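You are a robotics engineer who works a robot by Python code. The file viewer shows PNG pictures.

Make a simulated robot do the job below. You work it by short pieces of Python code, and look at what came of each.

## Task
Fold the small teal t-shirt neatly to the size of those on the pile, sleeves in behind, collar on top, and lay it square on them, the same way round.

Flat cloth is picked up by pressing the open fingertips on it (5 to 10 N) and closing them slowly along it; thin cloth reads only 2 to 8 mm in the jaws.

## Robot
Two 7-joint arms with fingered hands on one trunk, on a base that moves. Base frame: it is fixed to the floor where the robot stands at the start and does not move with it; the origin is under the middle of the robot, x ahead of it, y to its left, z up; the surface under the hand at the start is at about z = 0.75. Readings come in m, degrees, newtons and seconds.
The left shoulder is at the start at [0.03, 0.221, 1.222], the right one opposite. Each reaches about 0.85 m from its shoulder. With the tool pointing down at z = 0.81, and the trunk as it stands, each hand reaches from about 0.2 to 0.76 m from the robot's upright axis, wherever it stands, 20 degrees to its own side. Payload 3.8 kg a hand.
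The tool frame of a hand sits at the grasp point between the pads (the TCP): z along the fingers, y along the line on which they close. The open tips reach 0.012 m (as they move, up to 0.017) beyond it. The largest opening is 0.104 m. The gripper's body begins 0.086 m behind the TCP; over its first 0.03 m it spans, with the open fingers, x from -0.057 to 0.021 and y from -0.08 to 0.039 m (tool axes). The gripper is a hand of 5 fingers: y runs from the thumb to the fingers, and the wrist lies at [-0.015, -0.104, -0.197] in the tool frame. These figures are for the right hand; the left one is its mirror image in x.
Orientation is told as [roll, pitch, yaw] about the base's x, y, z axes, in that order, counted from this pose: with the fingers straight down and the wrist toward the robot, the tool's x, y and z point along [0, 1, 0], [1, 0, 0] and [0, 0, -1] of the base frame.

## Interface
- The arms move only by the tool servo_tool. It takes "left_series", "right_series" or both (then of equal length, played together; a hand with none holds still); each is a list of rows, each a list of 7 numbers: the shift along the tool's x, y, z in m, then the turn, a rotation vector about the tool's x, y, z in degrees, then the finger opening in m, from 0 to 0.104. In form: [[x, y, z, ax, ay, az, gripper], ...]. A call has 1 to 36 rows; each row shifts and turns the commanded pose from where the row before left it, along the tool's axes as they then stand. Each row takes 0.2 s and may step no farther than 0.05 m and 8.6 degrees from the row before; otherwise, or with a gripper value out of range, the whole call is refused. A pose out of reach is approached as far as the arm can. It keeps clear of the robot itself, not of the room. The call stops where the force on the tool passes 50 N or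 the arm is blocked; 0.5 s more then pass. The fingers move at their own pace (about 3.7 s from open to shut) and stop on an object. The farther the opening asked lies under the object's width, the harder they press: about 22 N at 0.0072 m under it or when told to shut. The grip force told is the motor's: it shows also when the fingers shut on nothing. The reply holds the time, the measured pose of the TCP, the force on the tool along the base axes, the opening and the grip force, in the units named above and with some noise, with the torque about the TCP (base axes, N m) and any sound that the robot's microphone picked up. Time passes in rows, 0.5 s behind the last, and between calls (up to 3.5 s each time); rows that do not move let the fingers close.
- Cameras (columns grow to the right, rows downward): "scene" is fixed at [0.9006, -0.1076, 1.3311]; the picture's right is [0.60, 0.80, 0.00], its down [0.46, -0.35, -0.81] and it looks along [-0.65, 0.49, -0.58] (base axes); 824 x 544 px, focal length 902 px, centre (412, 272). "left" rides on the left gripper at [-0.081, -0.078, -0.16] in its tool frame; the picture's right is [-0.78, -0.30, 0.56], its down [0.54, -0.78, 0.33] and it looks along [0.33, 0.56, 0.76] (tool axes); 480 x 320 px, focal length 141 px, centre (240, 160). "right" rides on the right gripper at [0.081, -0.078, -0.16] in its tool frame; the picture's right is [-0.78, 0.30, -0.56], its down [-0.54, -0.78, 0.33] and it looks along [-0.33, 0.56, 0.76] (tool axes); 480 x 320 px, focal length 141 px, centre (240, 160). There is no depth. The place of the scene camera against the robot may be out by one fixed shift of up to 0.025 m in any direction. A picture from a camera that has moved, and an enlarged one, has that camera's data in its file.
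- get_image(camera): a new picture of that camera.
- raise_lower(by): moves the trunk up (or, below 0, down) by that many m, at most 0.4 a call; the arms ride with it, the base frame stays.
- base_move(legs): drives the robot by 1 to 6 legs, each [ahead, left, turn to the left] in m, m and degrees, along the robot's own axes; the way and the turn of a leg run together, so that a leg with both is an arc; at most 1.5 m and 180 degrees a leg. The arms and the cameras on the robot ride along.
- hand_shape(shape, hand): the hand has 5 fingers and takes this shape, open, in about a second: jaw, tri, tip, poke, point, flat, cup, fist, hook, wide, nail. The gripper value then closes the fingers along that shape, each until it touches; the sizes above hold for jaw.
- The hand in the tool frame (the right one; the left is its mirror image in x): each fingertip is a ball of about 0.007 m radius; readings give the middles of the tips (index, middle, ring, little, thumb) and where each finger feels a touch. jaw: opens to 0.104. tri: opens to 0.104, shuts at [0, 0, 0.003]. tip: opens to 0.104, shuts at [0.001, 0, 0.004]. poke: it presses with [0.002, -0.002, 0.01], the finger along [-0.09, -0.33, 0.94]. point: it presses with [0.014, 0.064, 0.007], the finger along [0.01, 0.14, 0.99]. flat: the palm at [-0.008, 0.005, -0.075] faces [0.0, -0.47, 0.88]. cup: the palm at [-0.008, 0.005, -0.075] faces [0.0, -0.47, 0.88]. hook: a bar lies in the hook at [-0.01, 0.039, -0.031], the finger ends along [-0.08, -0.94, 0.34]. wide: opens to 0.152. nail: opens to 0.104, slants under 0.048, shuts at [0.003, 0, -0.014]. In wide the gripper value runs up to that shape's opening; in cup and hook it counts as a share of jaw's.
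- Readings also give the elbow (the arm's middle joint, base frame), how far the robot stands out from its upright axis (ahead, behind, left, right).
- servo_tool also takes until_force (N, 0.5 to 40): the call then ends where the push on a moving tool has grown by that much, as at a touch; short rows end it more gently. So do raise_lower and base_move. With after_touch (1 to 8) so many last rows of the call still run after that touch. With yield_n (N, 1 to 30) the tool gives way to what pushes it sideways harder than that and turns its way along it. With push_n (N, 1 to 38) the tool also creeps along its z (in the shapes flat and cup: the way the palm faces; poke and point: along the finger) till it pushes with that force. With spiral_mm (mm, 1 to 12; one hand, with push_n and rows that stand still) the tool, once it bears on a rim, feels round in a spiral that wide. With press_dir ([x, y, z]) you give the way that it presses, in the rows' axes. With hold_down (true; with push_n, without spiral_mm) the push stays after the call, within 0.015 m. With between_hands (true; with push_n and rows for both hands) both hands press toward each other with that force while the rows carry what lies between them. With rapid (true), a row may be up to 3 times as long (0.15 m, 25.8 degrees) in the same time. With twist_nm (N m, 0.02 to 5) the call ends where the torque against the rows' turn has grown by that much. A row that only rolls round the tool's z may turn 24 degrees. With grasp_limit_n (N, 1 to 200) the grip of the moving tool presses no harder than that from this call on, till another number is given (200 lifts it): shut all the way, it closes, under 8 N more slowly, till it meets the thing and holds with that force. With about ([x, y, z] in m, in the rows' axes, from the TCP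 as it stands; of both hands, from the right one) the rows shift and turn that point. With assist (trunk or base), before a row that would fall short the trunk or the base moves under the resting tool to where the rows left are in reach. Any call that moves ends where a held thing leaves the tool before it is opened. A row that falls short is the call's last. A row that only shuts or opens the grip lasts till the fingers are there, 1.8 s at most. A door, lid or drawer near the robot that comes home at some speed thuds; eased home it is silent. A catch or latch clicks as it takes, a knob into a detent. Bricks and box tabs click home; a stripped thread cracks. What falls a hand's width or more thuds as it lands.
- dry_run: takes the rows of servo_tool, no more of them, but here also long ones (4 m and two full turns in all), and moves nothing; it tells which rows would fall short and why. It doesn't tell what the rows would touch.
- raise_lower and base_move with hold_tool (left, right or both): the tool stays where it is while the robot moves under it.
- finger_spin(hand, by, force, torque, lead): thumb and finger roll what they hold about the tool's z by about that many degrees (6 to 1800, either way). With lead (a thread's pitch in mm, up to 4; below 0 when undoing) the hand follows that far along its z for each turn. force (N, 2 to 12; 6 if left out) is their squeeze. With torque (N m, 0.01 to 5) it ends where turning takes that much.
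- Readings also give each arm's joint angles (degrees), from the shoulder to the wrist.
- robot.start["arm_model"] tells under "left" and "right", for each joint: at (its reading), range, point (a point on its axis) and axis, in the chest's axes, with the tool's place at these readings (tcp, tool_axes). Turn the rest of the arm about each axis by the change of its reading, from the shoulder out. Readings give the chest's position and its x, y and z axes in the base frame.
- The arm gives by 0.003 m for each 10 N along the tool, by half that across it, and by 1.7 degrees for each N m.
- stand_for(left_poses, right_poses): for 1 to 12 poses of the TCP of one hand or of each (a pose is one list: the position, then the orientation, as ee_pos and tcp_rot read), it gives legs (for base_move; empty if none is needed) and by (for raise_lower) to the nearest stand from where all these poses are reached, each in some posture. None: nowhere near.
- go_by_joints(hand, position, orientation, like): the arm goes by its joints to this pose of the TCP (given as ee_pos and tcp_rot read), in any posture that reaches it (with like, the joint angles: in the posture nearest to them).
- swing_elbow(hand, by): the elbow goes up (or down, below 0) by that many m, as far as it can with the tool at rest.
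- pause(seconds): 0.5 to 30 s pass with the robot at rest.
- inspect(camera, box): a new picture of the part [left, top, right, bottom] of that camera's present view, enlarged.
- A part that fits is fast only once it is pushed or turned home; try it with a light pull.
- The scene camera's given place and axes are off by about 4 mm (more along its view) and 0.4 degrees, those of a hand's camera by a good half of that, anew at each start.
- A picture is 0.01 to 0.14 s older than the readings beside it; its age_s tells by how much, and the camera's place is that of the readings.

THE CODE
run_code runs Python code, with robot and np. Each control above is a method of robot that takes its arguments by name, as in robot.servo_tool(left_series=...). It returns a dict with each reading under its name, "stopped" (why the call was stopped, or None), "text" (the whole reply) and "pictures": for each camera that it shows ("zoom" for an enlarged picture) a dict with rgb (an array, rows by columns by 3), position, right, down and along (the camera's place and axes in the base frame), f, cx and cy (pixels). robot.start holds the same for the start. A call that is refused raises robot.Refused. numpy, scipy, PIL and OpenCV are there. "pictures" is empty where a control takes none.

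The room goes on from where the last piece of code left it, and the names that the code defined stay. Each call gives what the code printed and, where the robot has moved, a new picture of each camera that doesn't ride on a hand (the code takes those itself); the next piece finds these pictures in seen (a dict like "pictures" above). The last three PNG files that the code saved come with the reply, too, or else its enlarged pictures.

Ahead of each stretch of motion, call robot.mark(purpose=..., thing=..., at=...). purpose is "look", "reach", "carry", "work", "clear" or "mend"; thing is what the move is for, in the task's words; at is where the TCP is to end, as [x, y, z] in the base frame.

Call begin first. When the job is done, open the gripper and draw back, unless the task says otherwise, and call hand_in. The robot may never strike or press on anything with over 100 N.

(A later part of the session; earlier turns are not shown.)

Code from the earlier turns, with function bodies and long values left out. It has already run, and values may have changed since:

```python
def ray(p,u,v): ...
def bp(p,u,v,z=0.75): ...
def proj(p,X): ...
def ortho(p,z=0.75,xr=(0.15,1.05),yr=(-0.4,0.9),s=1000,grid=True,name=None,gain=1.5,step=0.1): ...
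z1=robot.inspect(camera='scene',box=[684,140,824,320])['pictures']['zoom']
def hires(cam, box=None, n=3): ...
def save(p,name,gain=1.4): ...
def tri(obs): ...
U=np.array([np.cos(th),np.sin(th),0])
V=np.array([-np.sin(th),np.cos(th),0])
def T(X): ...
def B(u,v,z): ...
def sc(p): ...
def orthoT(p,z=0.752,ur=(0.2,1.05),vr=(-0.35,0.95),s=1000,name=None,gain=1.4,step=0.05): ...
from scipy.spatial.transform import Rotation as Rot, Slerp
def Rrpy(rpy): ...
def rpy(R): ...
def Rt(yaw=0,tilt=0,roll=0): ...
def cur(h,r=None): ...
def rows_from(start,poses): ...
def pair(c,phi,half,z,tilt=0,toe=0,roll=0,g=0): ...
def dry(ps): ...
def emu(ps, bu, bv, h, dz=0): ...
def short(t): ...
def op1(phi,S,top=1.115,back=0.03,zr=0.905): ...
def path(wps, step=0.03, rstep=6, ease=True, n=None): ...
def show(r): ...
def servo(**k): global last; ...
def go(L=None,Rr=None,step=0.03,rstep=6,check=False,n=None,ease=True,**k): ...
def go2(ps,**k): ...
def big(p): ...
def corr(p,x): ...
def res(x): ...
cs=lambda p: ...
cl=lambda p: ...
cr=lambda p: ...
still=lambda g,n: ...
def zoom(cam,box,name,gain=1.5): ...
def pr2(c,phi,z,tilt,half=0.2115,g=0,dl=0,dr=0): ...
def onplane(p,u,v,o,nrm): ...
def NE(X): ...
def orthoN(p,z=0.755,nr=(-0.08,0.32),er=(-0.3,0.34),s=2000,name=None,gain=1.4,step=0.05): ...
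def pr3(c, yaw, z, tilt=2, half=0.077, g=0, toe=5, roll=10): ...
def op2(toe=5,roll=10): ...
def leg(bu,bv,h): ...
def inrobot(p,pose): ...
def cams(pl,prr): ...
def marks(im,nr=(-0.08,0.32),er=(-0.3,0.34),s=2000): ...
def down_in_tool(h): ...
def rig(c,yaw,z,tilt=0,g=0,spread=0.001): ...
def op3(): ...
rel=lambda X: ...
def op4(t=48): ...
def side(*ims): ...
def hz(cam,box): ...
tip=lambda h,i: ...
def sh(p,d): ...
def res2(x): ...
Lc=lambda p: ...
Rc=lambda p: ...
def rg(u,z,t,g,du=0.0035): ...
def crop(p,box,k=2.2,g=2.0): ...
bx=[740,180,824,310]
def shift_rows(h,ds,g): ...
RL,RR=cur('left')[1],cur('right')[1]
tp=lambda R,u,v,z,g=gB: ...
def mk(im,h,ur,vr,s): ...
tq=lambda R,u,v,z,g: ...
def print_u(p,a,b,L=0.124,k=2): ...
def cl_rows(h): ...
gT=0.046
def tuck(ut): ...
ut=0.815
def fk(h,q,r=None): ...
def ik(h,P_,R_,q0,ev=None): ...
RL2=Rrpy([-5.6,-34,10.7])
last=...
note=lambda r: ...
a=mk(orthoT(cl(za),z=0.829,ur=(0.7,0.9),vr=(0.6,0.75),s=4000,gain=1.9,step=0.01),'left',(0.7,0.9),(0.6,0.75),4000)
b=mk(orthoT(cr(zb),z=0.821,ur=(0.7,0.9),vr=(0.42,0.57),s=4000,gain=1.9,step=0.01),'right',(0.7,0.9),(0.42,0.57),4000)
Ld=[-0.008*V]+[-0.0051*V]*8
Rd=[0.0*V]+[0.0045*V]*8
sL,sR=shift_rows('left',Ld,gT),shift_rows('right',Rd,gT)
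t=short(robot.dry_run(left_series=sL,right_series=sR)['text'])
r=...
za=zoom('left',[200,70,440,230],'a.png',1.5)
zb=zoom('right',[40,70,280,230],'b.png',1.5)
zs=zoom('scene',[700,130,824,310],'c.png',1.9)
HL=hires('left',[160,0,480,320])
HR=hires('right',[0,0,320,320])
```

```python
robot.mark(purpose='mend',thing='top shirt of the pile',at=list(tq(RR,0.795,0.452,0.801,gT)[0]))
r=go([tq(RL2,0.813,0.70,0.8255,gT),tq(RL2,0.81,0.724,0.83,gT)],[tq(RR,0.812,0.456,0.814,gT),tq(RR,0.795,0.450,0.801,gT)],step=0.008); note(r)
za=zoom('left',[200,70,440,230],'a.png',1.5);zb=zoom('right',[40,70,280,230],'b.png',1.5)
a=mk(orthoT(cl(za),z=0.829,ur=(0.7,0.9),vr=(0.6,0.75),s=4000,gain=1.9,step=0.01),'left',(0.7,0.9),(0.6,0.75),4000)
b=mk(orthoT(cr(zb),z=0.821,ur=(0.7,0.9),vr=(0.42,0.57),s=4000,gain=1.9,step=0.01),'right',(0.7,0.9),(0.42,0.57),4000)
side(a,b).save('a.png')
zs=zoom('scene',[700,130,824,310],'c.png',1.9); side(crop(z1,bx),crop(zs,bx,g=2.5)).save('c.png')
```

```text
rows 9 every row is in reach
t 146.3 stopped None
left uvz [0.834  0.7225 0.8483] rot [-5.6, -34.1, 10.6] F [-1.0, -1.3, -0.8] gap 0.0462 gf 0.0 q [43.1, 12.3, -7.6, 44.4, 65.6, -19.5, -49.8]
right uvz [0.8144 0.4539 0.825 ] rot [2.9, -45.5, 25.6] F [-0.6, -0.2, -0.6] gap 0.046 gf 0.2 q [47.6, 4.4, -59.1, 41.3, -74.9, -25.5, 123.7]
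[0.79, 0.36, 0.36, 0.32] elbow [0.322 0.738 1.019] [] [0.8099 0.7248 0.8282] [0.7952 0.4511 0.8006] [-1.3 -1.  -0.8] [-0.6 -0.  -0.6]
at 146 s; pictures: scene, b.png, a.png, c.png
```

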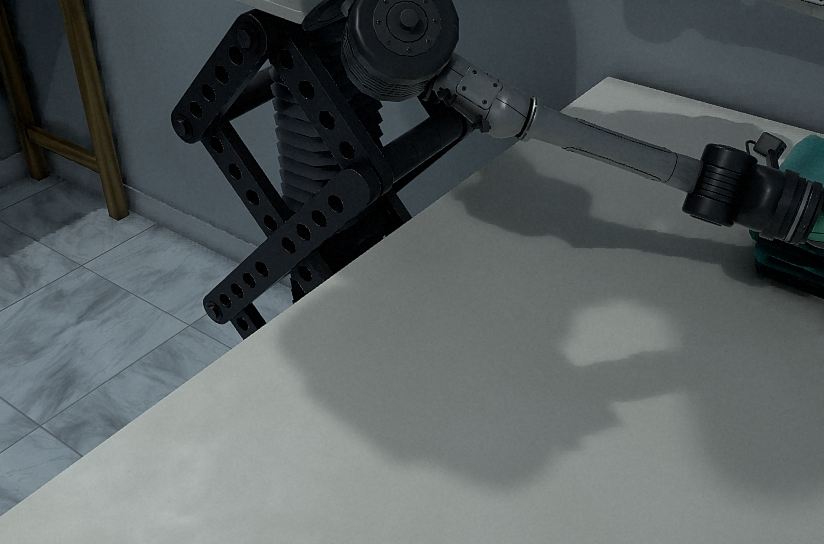

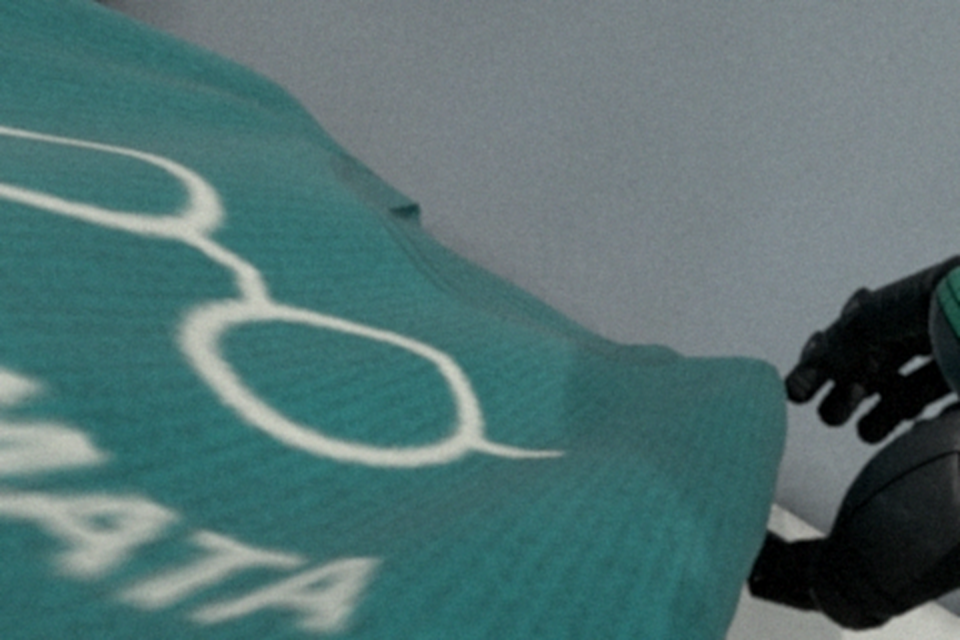

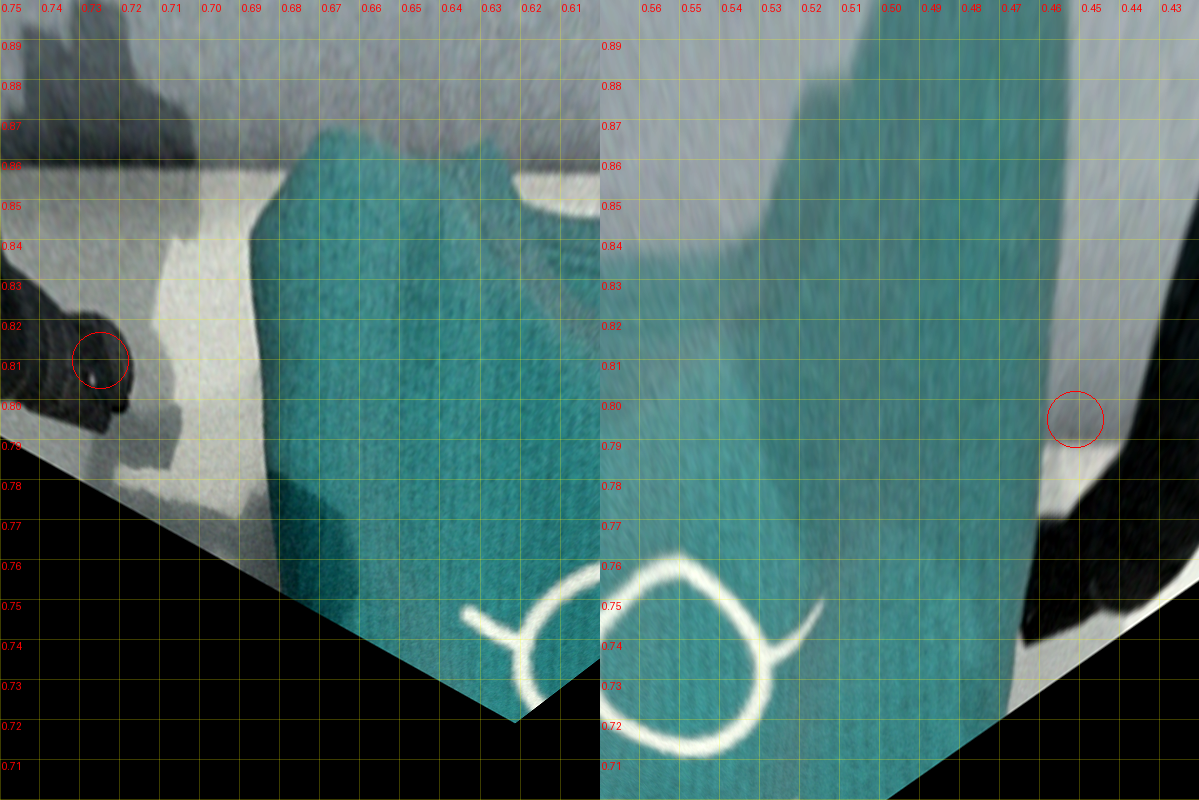

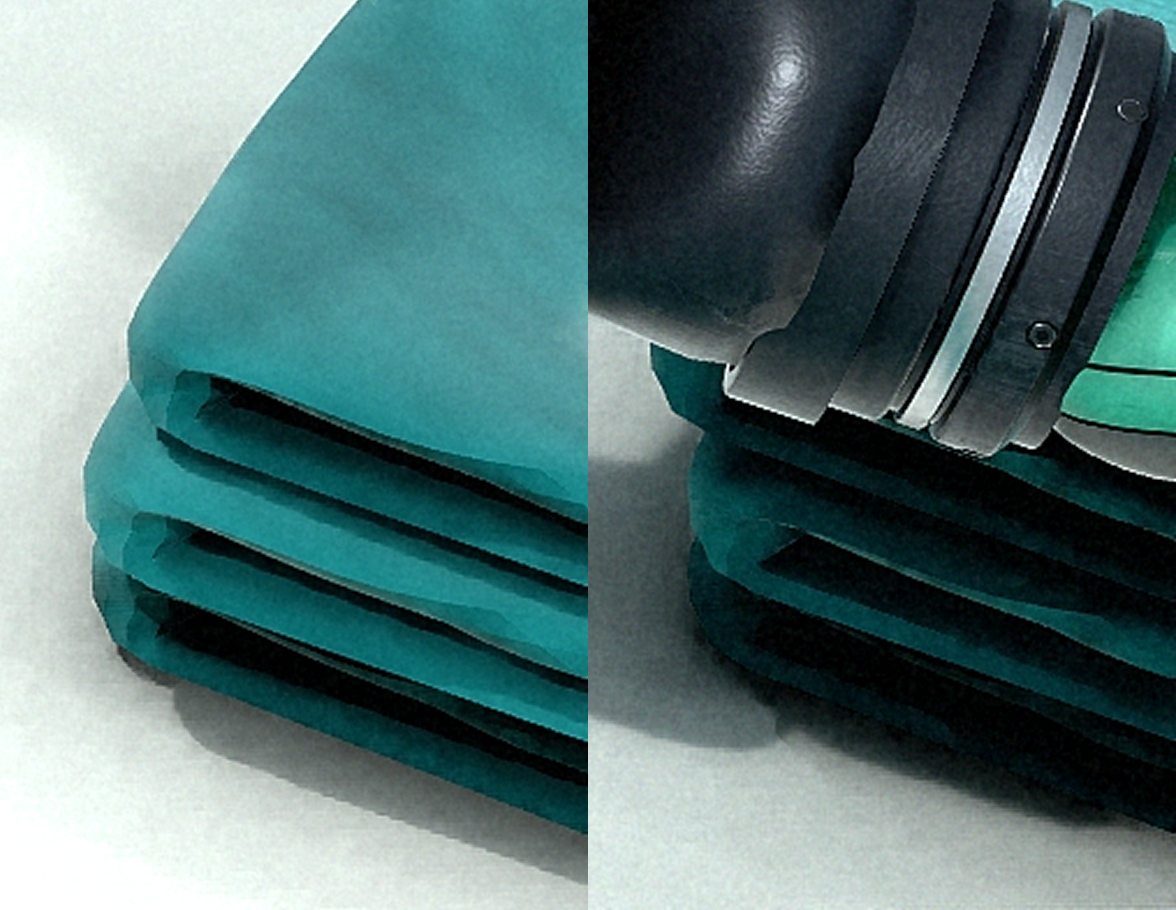

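```python
Rd=[0.005*V]*2+[0.0025*V+0.0005*U]*4
sR=shift_rows('right',Rd,gT); t=short(robot.dry_run(right_series=sR)['text']); print(t)
if 'every row' in t:
    r=servo(right_series=sR,until_force=3.0); note(r)
za=zoom('left',[200,70,440,230],'a.png',1.5)
mk(orthoT(cl(za),z=0.829,ur=(0.7,0.9),vr=(0.6,0.75),s=4000,gain=1.9,step=0.01),'left',(0.7,0.9),(0.6,0.75),4000).save('a.png')
zs=zoom('scene',[700,130,824,310],'c.png',1.9); side(crop(z1,bx),crop(zs,bx,g=2.5)).save('c.png')
```

```text
every row is in reach
t 147.9 stopped None
left uvz [0.8341 0.7221 0.8482] rot [-5.6, -34.1, 10.6] F [-1.2, -1.2, -0.8] gap 0.0462 gf 0.1 q [43.1, 12.3, -7.6, 44.4, 65.5, -19.4, -49.8]
right uvz [0.8158 0.4737 0.825 ] rot [2.8, -45.5, 25.6] F [0.6, -0.9, -0.6] gap 0.0462 gf 0.1 q [49.2, 0.4, -60.0, 36.1, -76.8, -26.2, 126.1]
[0.79, 0.36, 0.36, 0.32] elbow [0.322 0.738 1.019] [] [0.81   0.7244 0.8281] [0.7966 0.4709 0.8006] [-1.5 -0.8 -0.8] [ 0.3 -1.  -0.6]
at 148 s; pictures: scene, a.png, c.png
```

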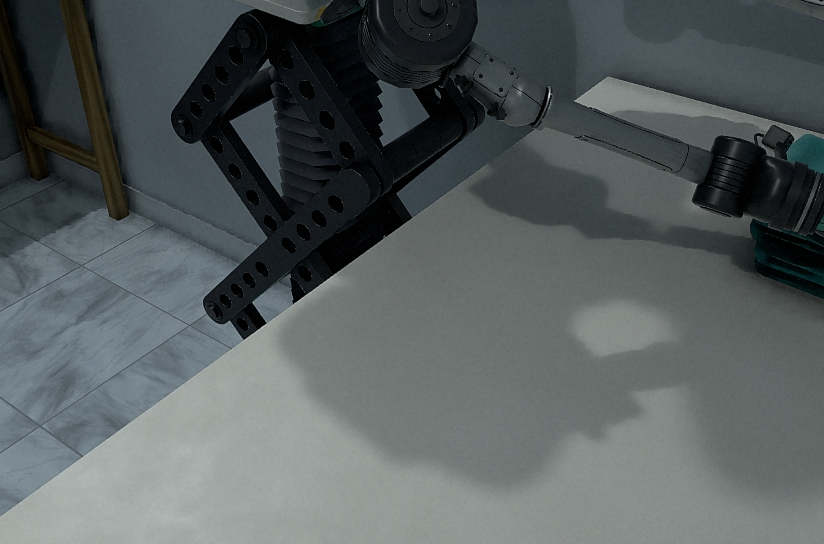

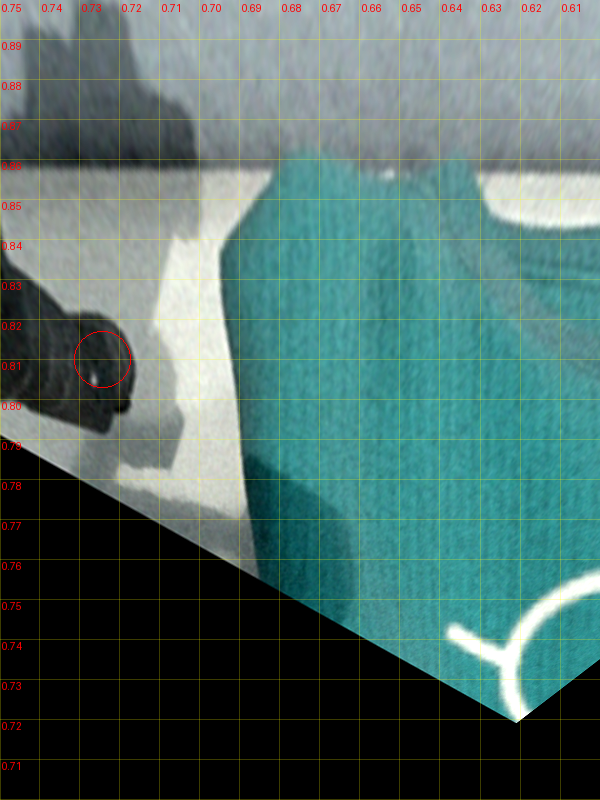

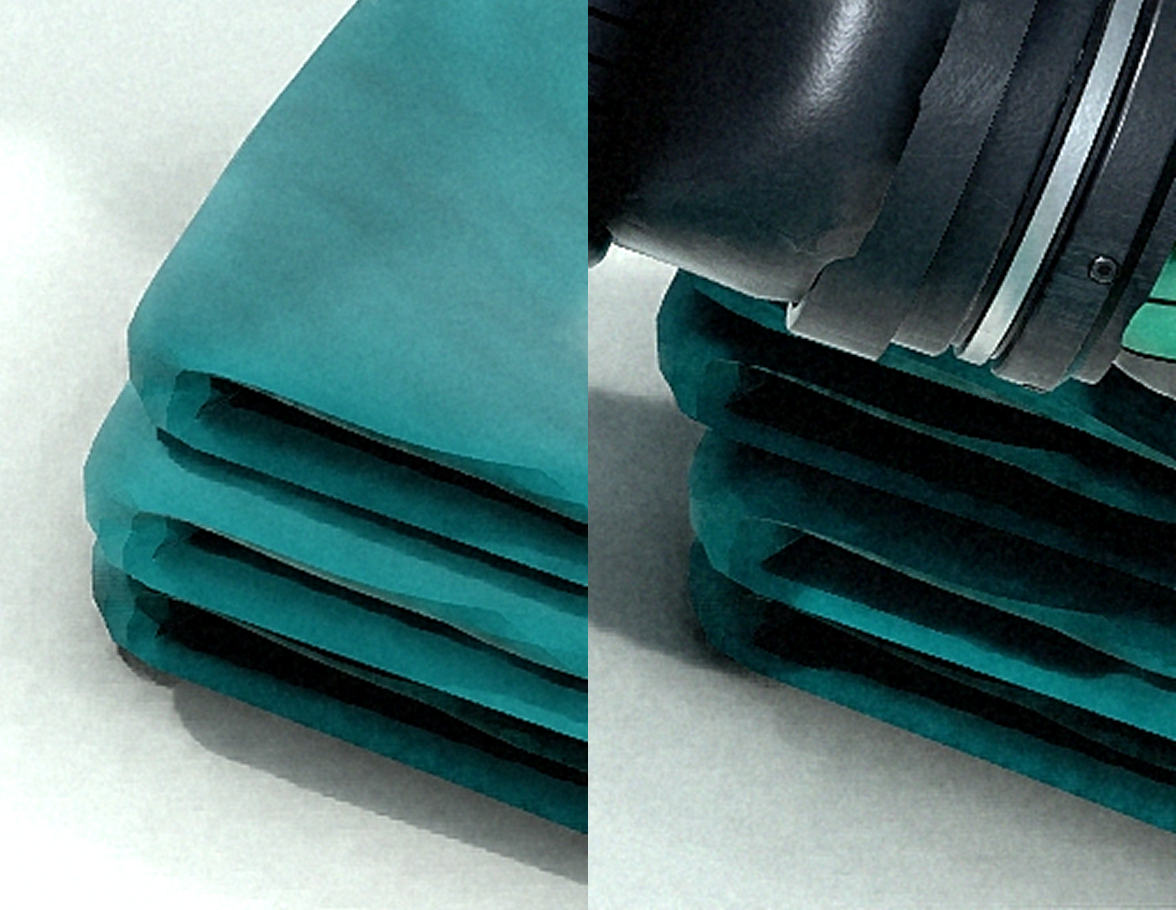

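```python
Lw=[(B(0.82,0.718,0.90),Rrpy([-5.6,-28,10.7]),0.052),(B(0.72,0.665,1.02),Rt(-5,12,-5),0.07)]
Rw=[(cur('right')[0]-0.028*V-0.004*U,RR,gT),(B(0.795,0.43,0.89),Rt(9,36,3),0.052),(B(0.71,0.40,1.01),Rt(8,10,3),0.07)]
Lw=[(cur('left')[0]+[0,0,0.012],RL2,gT)]+Lw
qq=np.array(last['left_joint angles']); pp=[(*cur('left'),0)]+Lw; mx=0
for i in range(len(pp)-1):
    for s in np.linspace(0.2,1,5):
        Rm=Slerp([0,1],Rot.from_matrix([pp[i][1],pp[i+1][1]]))(s).as_matrix(); qq,e,el=ik('left',pp[i][0]*(1-s)+pp[i+1][0]*s,Rm,qq); mx=max(mx,el[1])
    print(qq.round(0),el.round(3))
if mx<0.775:
    robot.mark(purpose='clear',thing='small teal t-shirt',at=list(Lw[-1][0]))
    r=go(Lw,Rw,step=0.022,rstep=4); note(r)
    HL=hires('left',[160,0,480,320]); HR=hires('right',[0,0,320,320]); save(HL,'a.png',1.3); save(HR,'b.png',1.3)
    side(orthoT(cl(HL),z=0.83,ur=(0.58,0.95),vr=(0.42,0.75),s=2000,gain=1.7),orthoT(cr(HR),z=0.83,ur=(0.58,0.95),vr=(0.42,0.75),s=2000,gain=1.7)).save('c.png')
```

```text
[ 42.  13.  -7.  48.  59. -21. -43.] [0.32  0.739 1.017]
[ 40.  12.  -4.  61.  36. -35. -21.] [0.313 0.739 1.01 ]
[ 39.  12.  -6.  95.  19. -80.   4.] [0.309 0.736 1.005]
rows 16 every row is in reach
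t 151.7 stopped None
left uvz [0.7196 0.6644 1.0201] rot [-5.0, -12.0, 11.6] F [-0.7, -0.8, -0.3] gap 0.0693 gf 0.1 q [39.3, 12.7, -7.1, 95.5, 19.8, -79.6, 5.4]
right uvz [0.7096 0.3995 1.0097] rot [3.1, -10.1, 24.6] F [0.1, -0.5, -0.1] gap 0.0695 gf 0.0 q [65.1, 32.0, -59.5, 95.8, 33.7, -70.9, 49.6]
[0.69, 0.36, 0.35, 0.43] elbow [0.308 0.739 1.006] [] [0.6785 0.6672 1.008 ] [0.6681 0.3935 0.9993] [-0.9 -0.6 -0.3] [-0.  -0.5 -0.1]
at 152 s; pictures: scene, a.png, b.png, c.png
```

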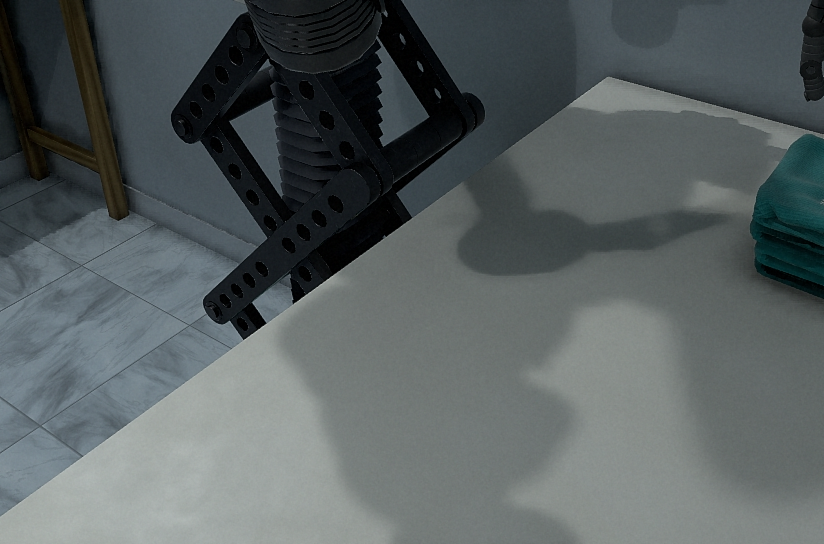

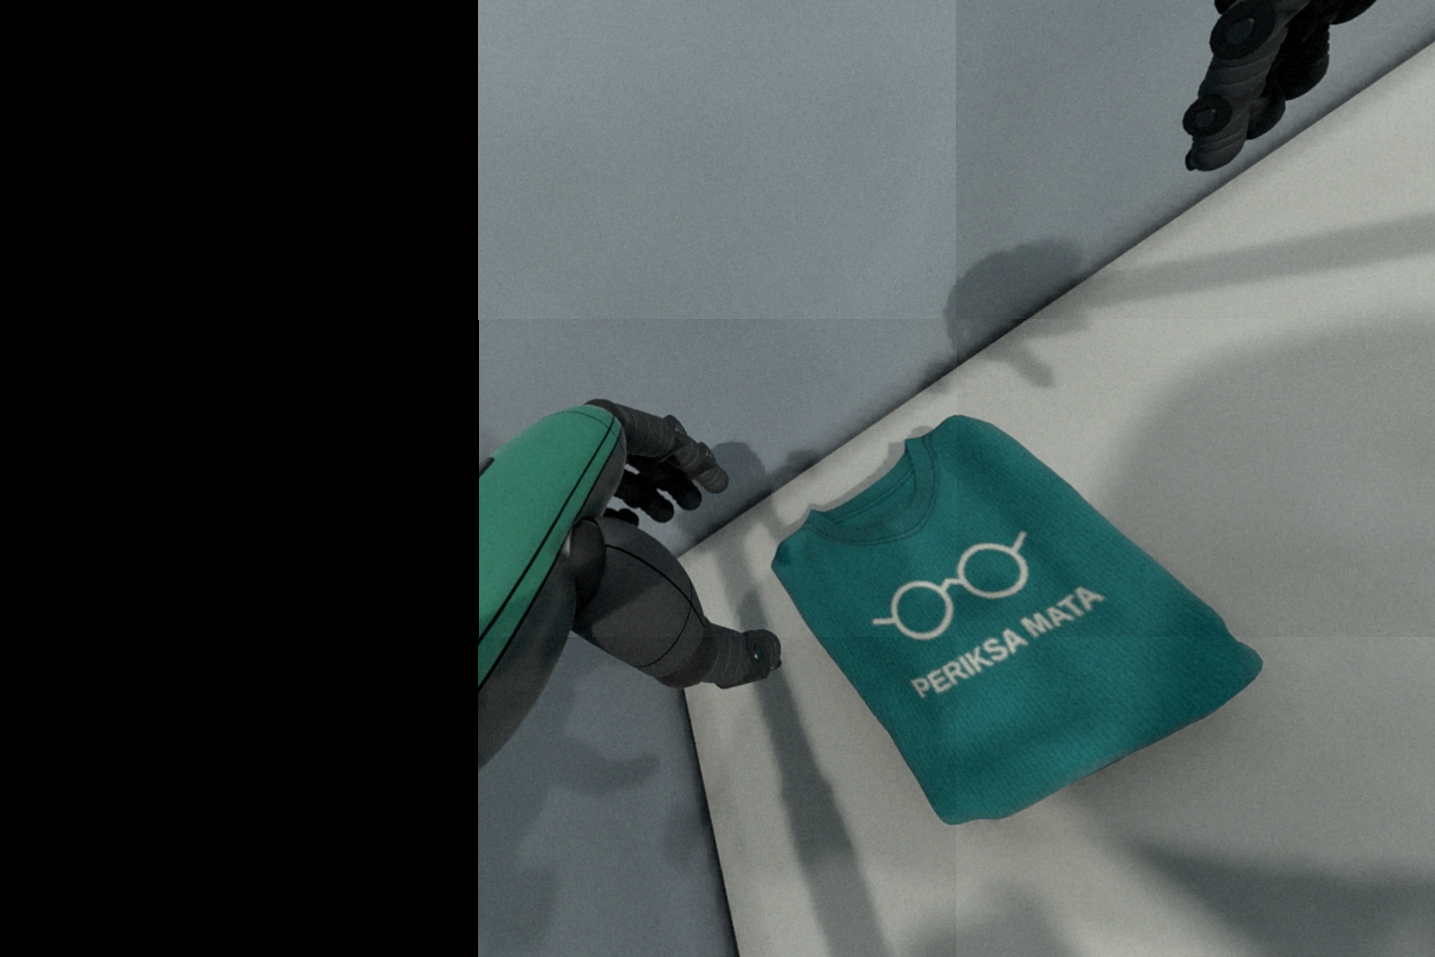

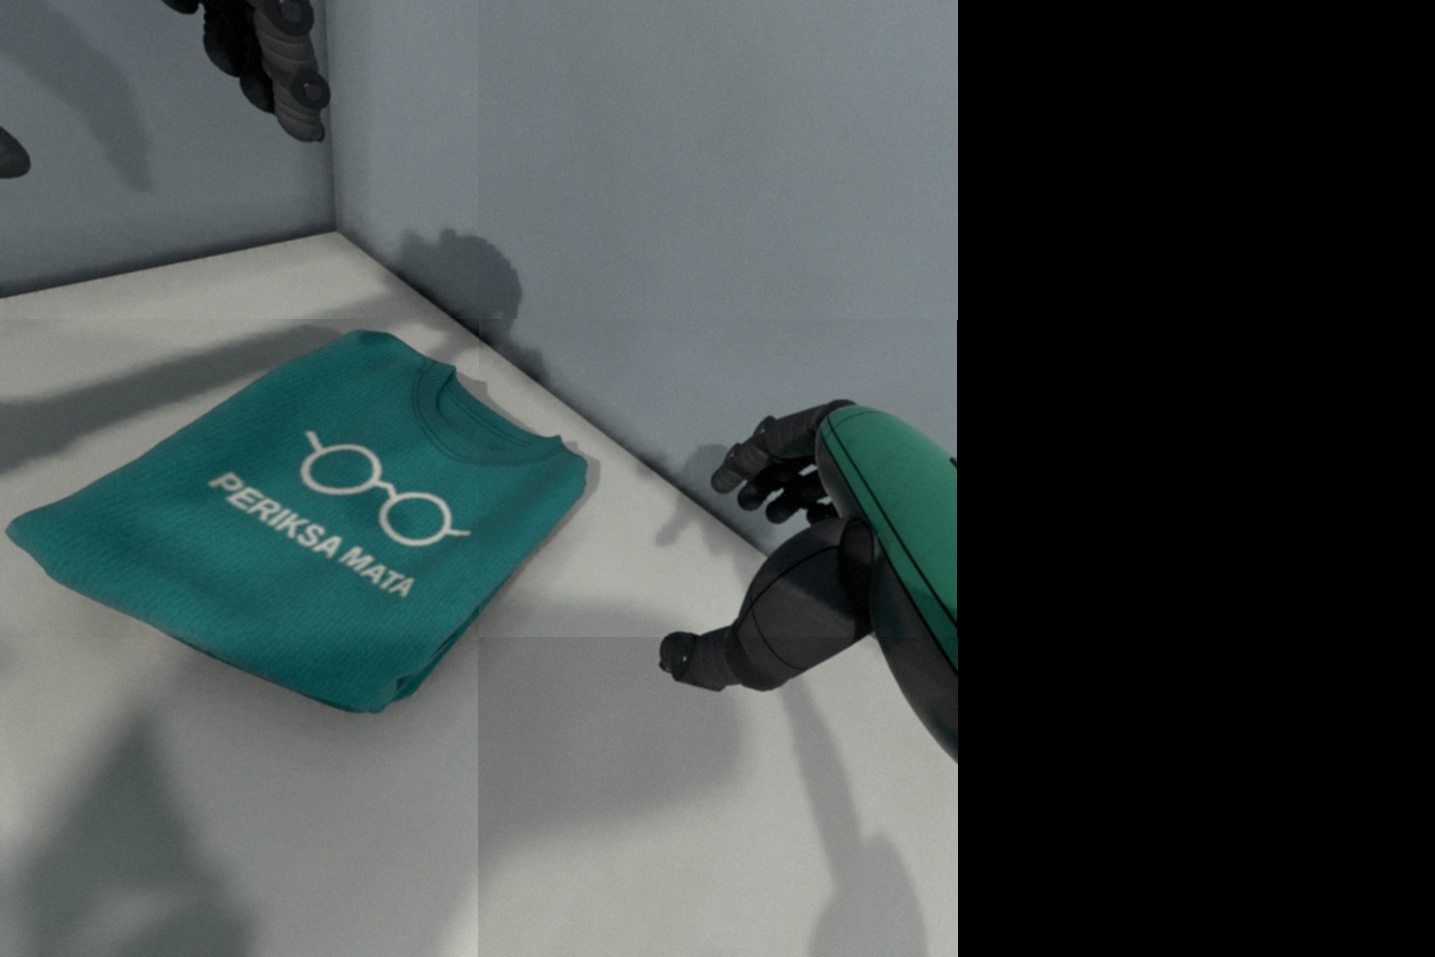

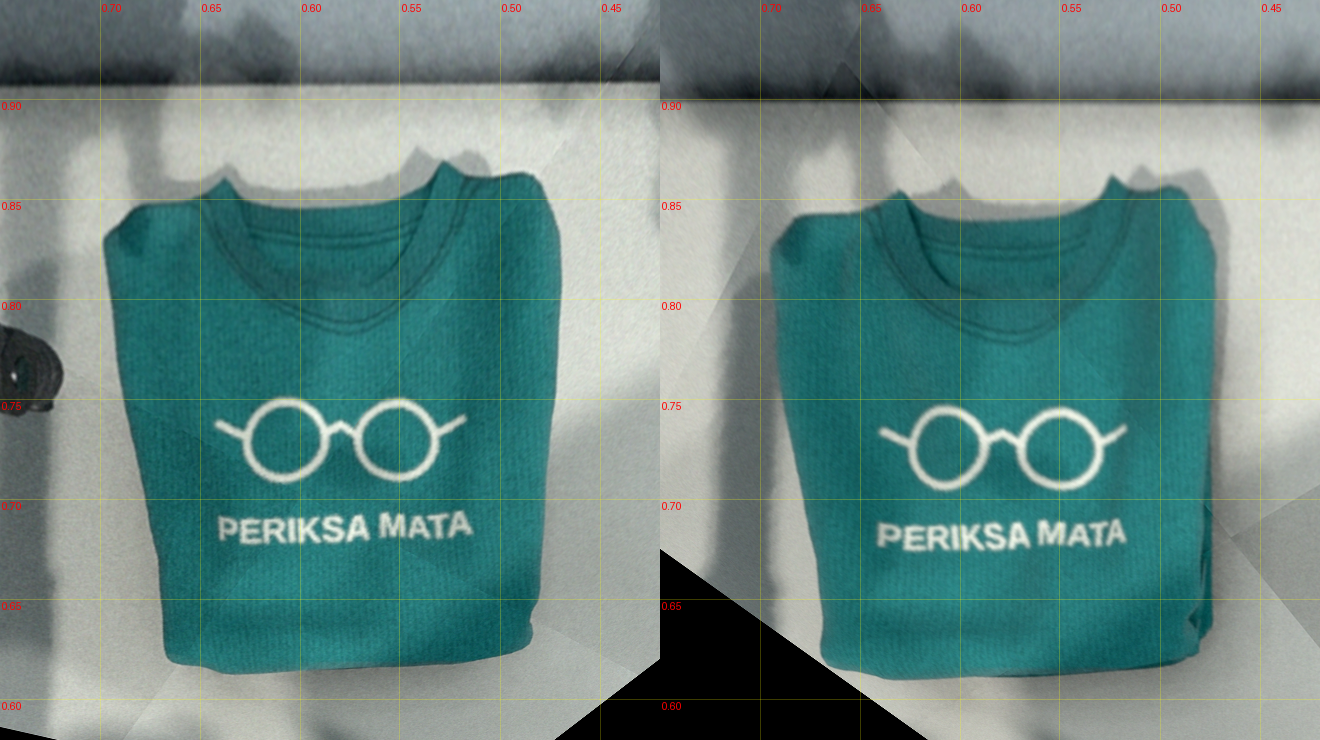

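```python
from PIL import Image
r = robot.get_image(camera="scene")
print(r["text"][:1500])
p = r["pictures"]["scene"]
Image.fromarray(np.asarray(p["rgb"]).astype(np.uint8)).resize((1648,1088), Image.LANCZOS).save("final_scene.png")
for c in ("left","right"):
    q = robot.get_image(camera=c)["pictures"][c]
    Image.fromarray(np.asarray(q["rgb"]).astype(np.uint8)).resize((1440,960), Image.LANCZOS).save(f"final_{c}.png")
```

```text
taken
at 152 s; pictures: final_scene.png, final_left.png, final_right.png
```

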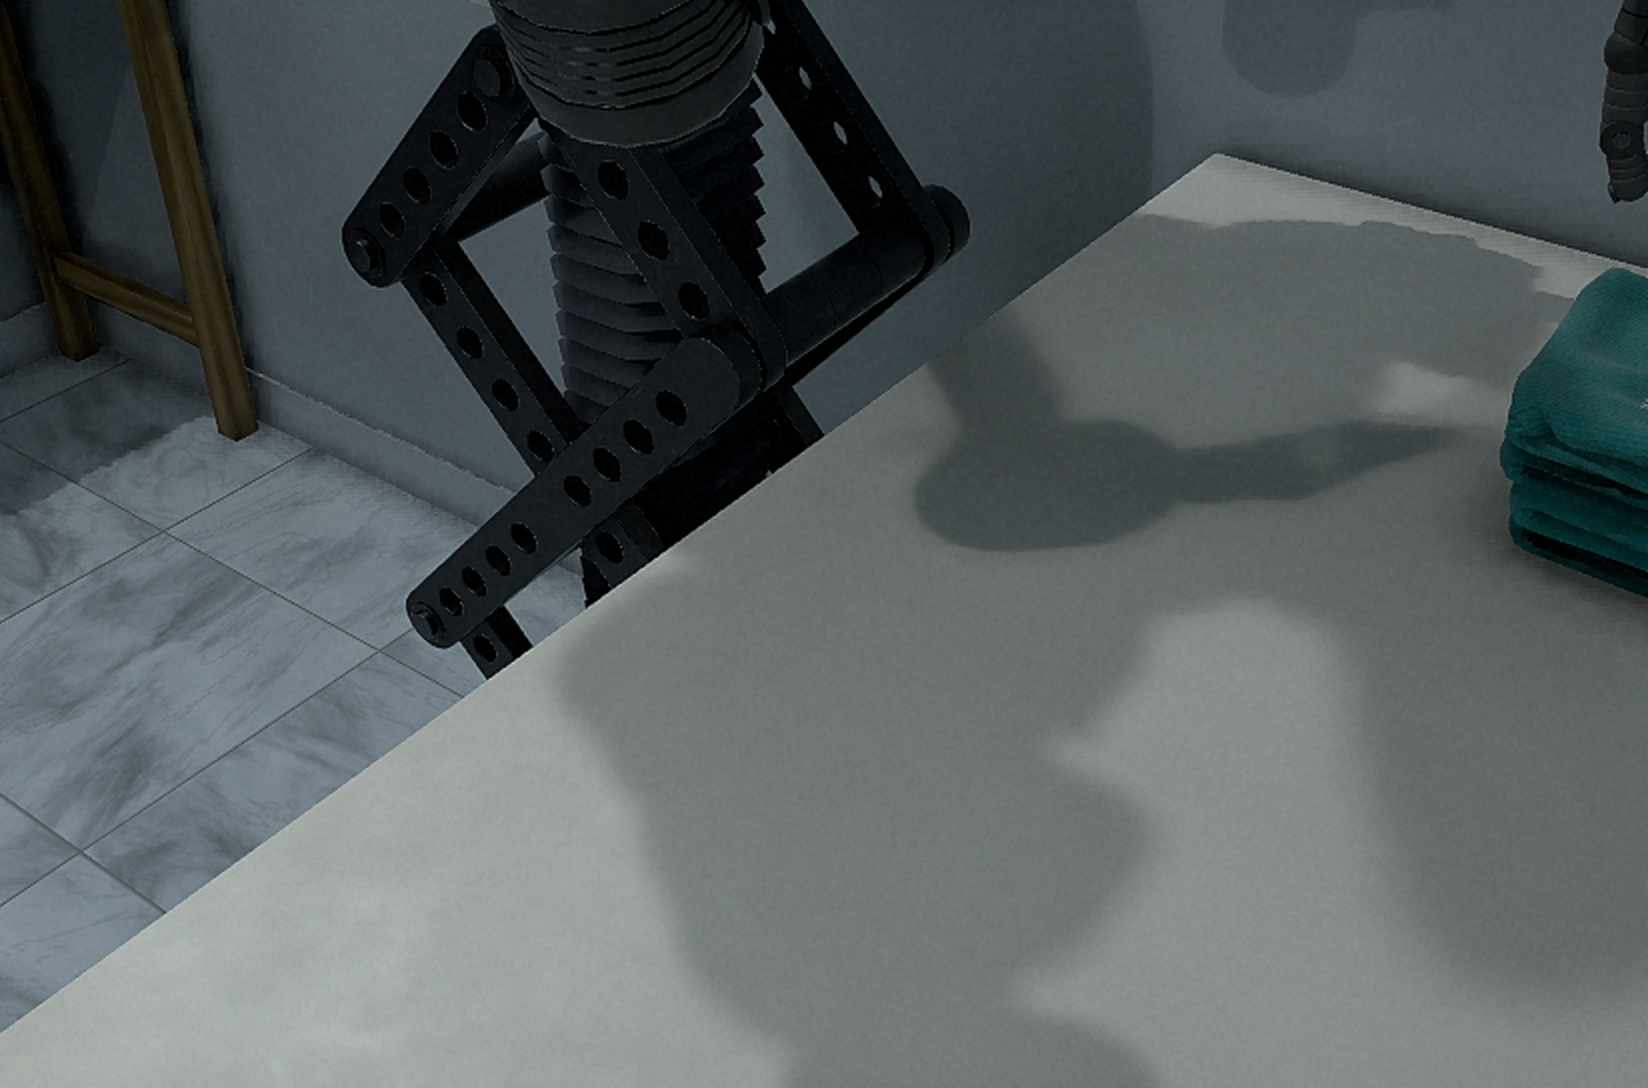

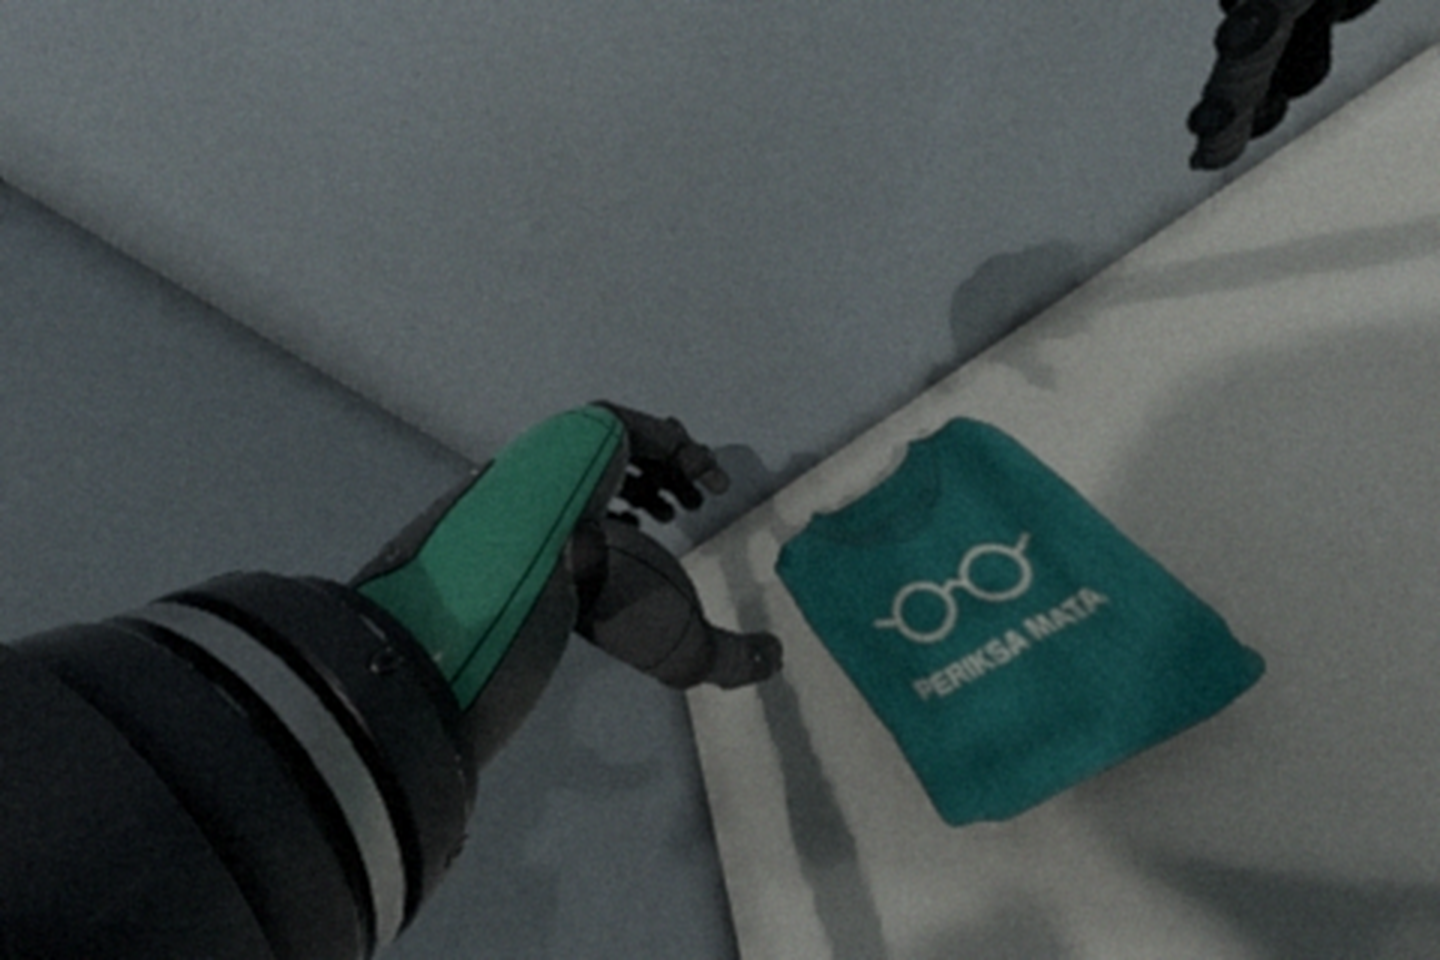

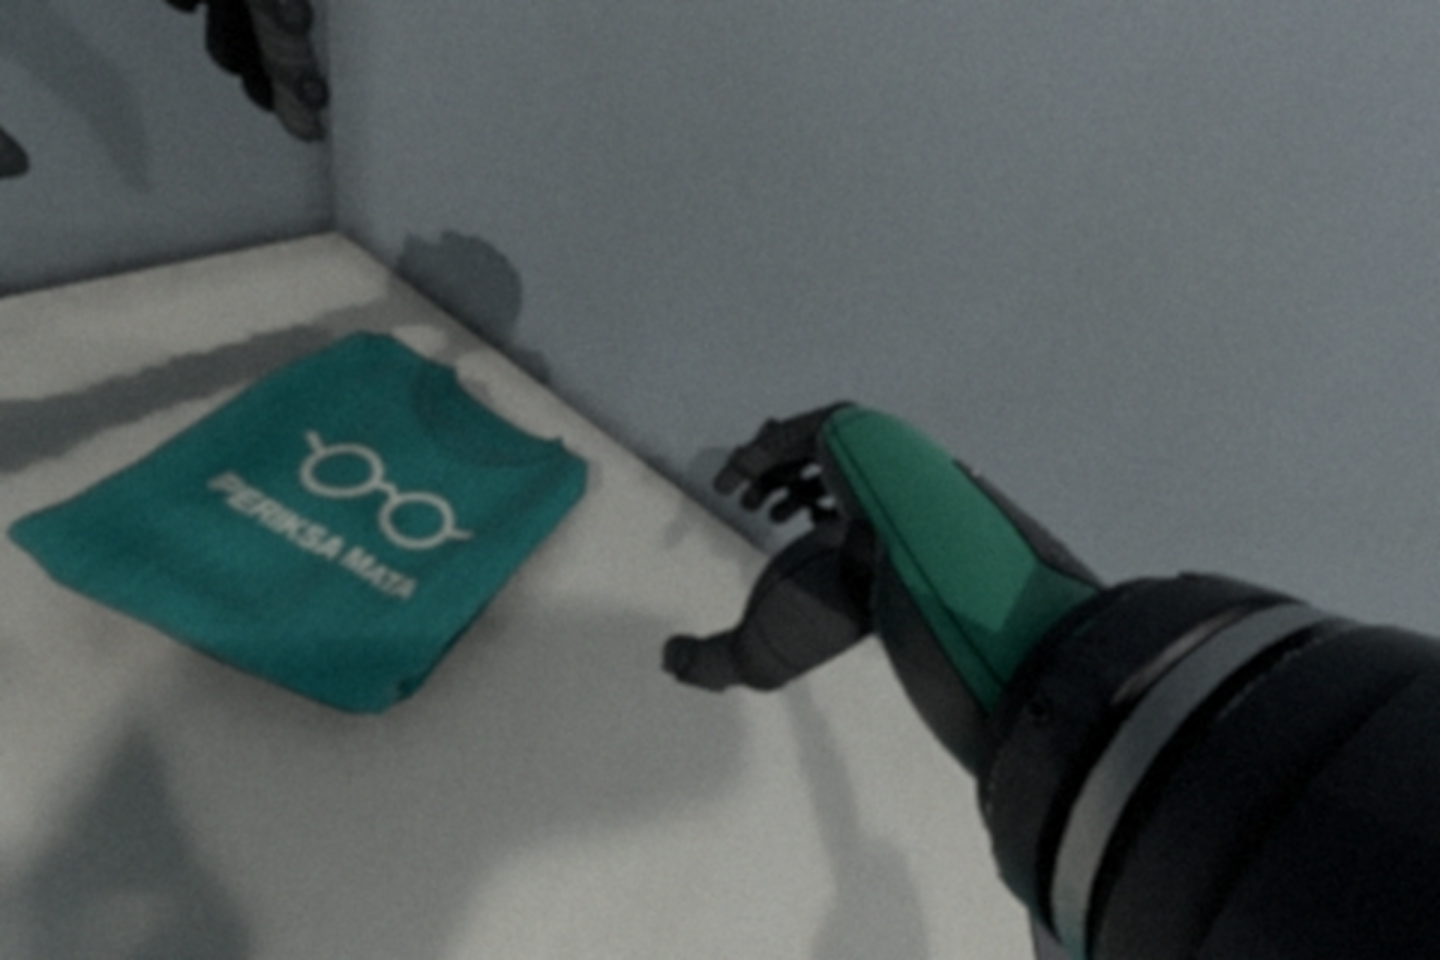

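Request:
hand_in()

```text
Handed in.
```

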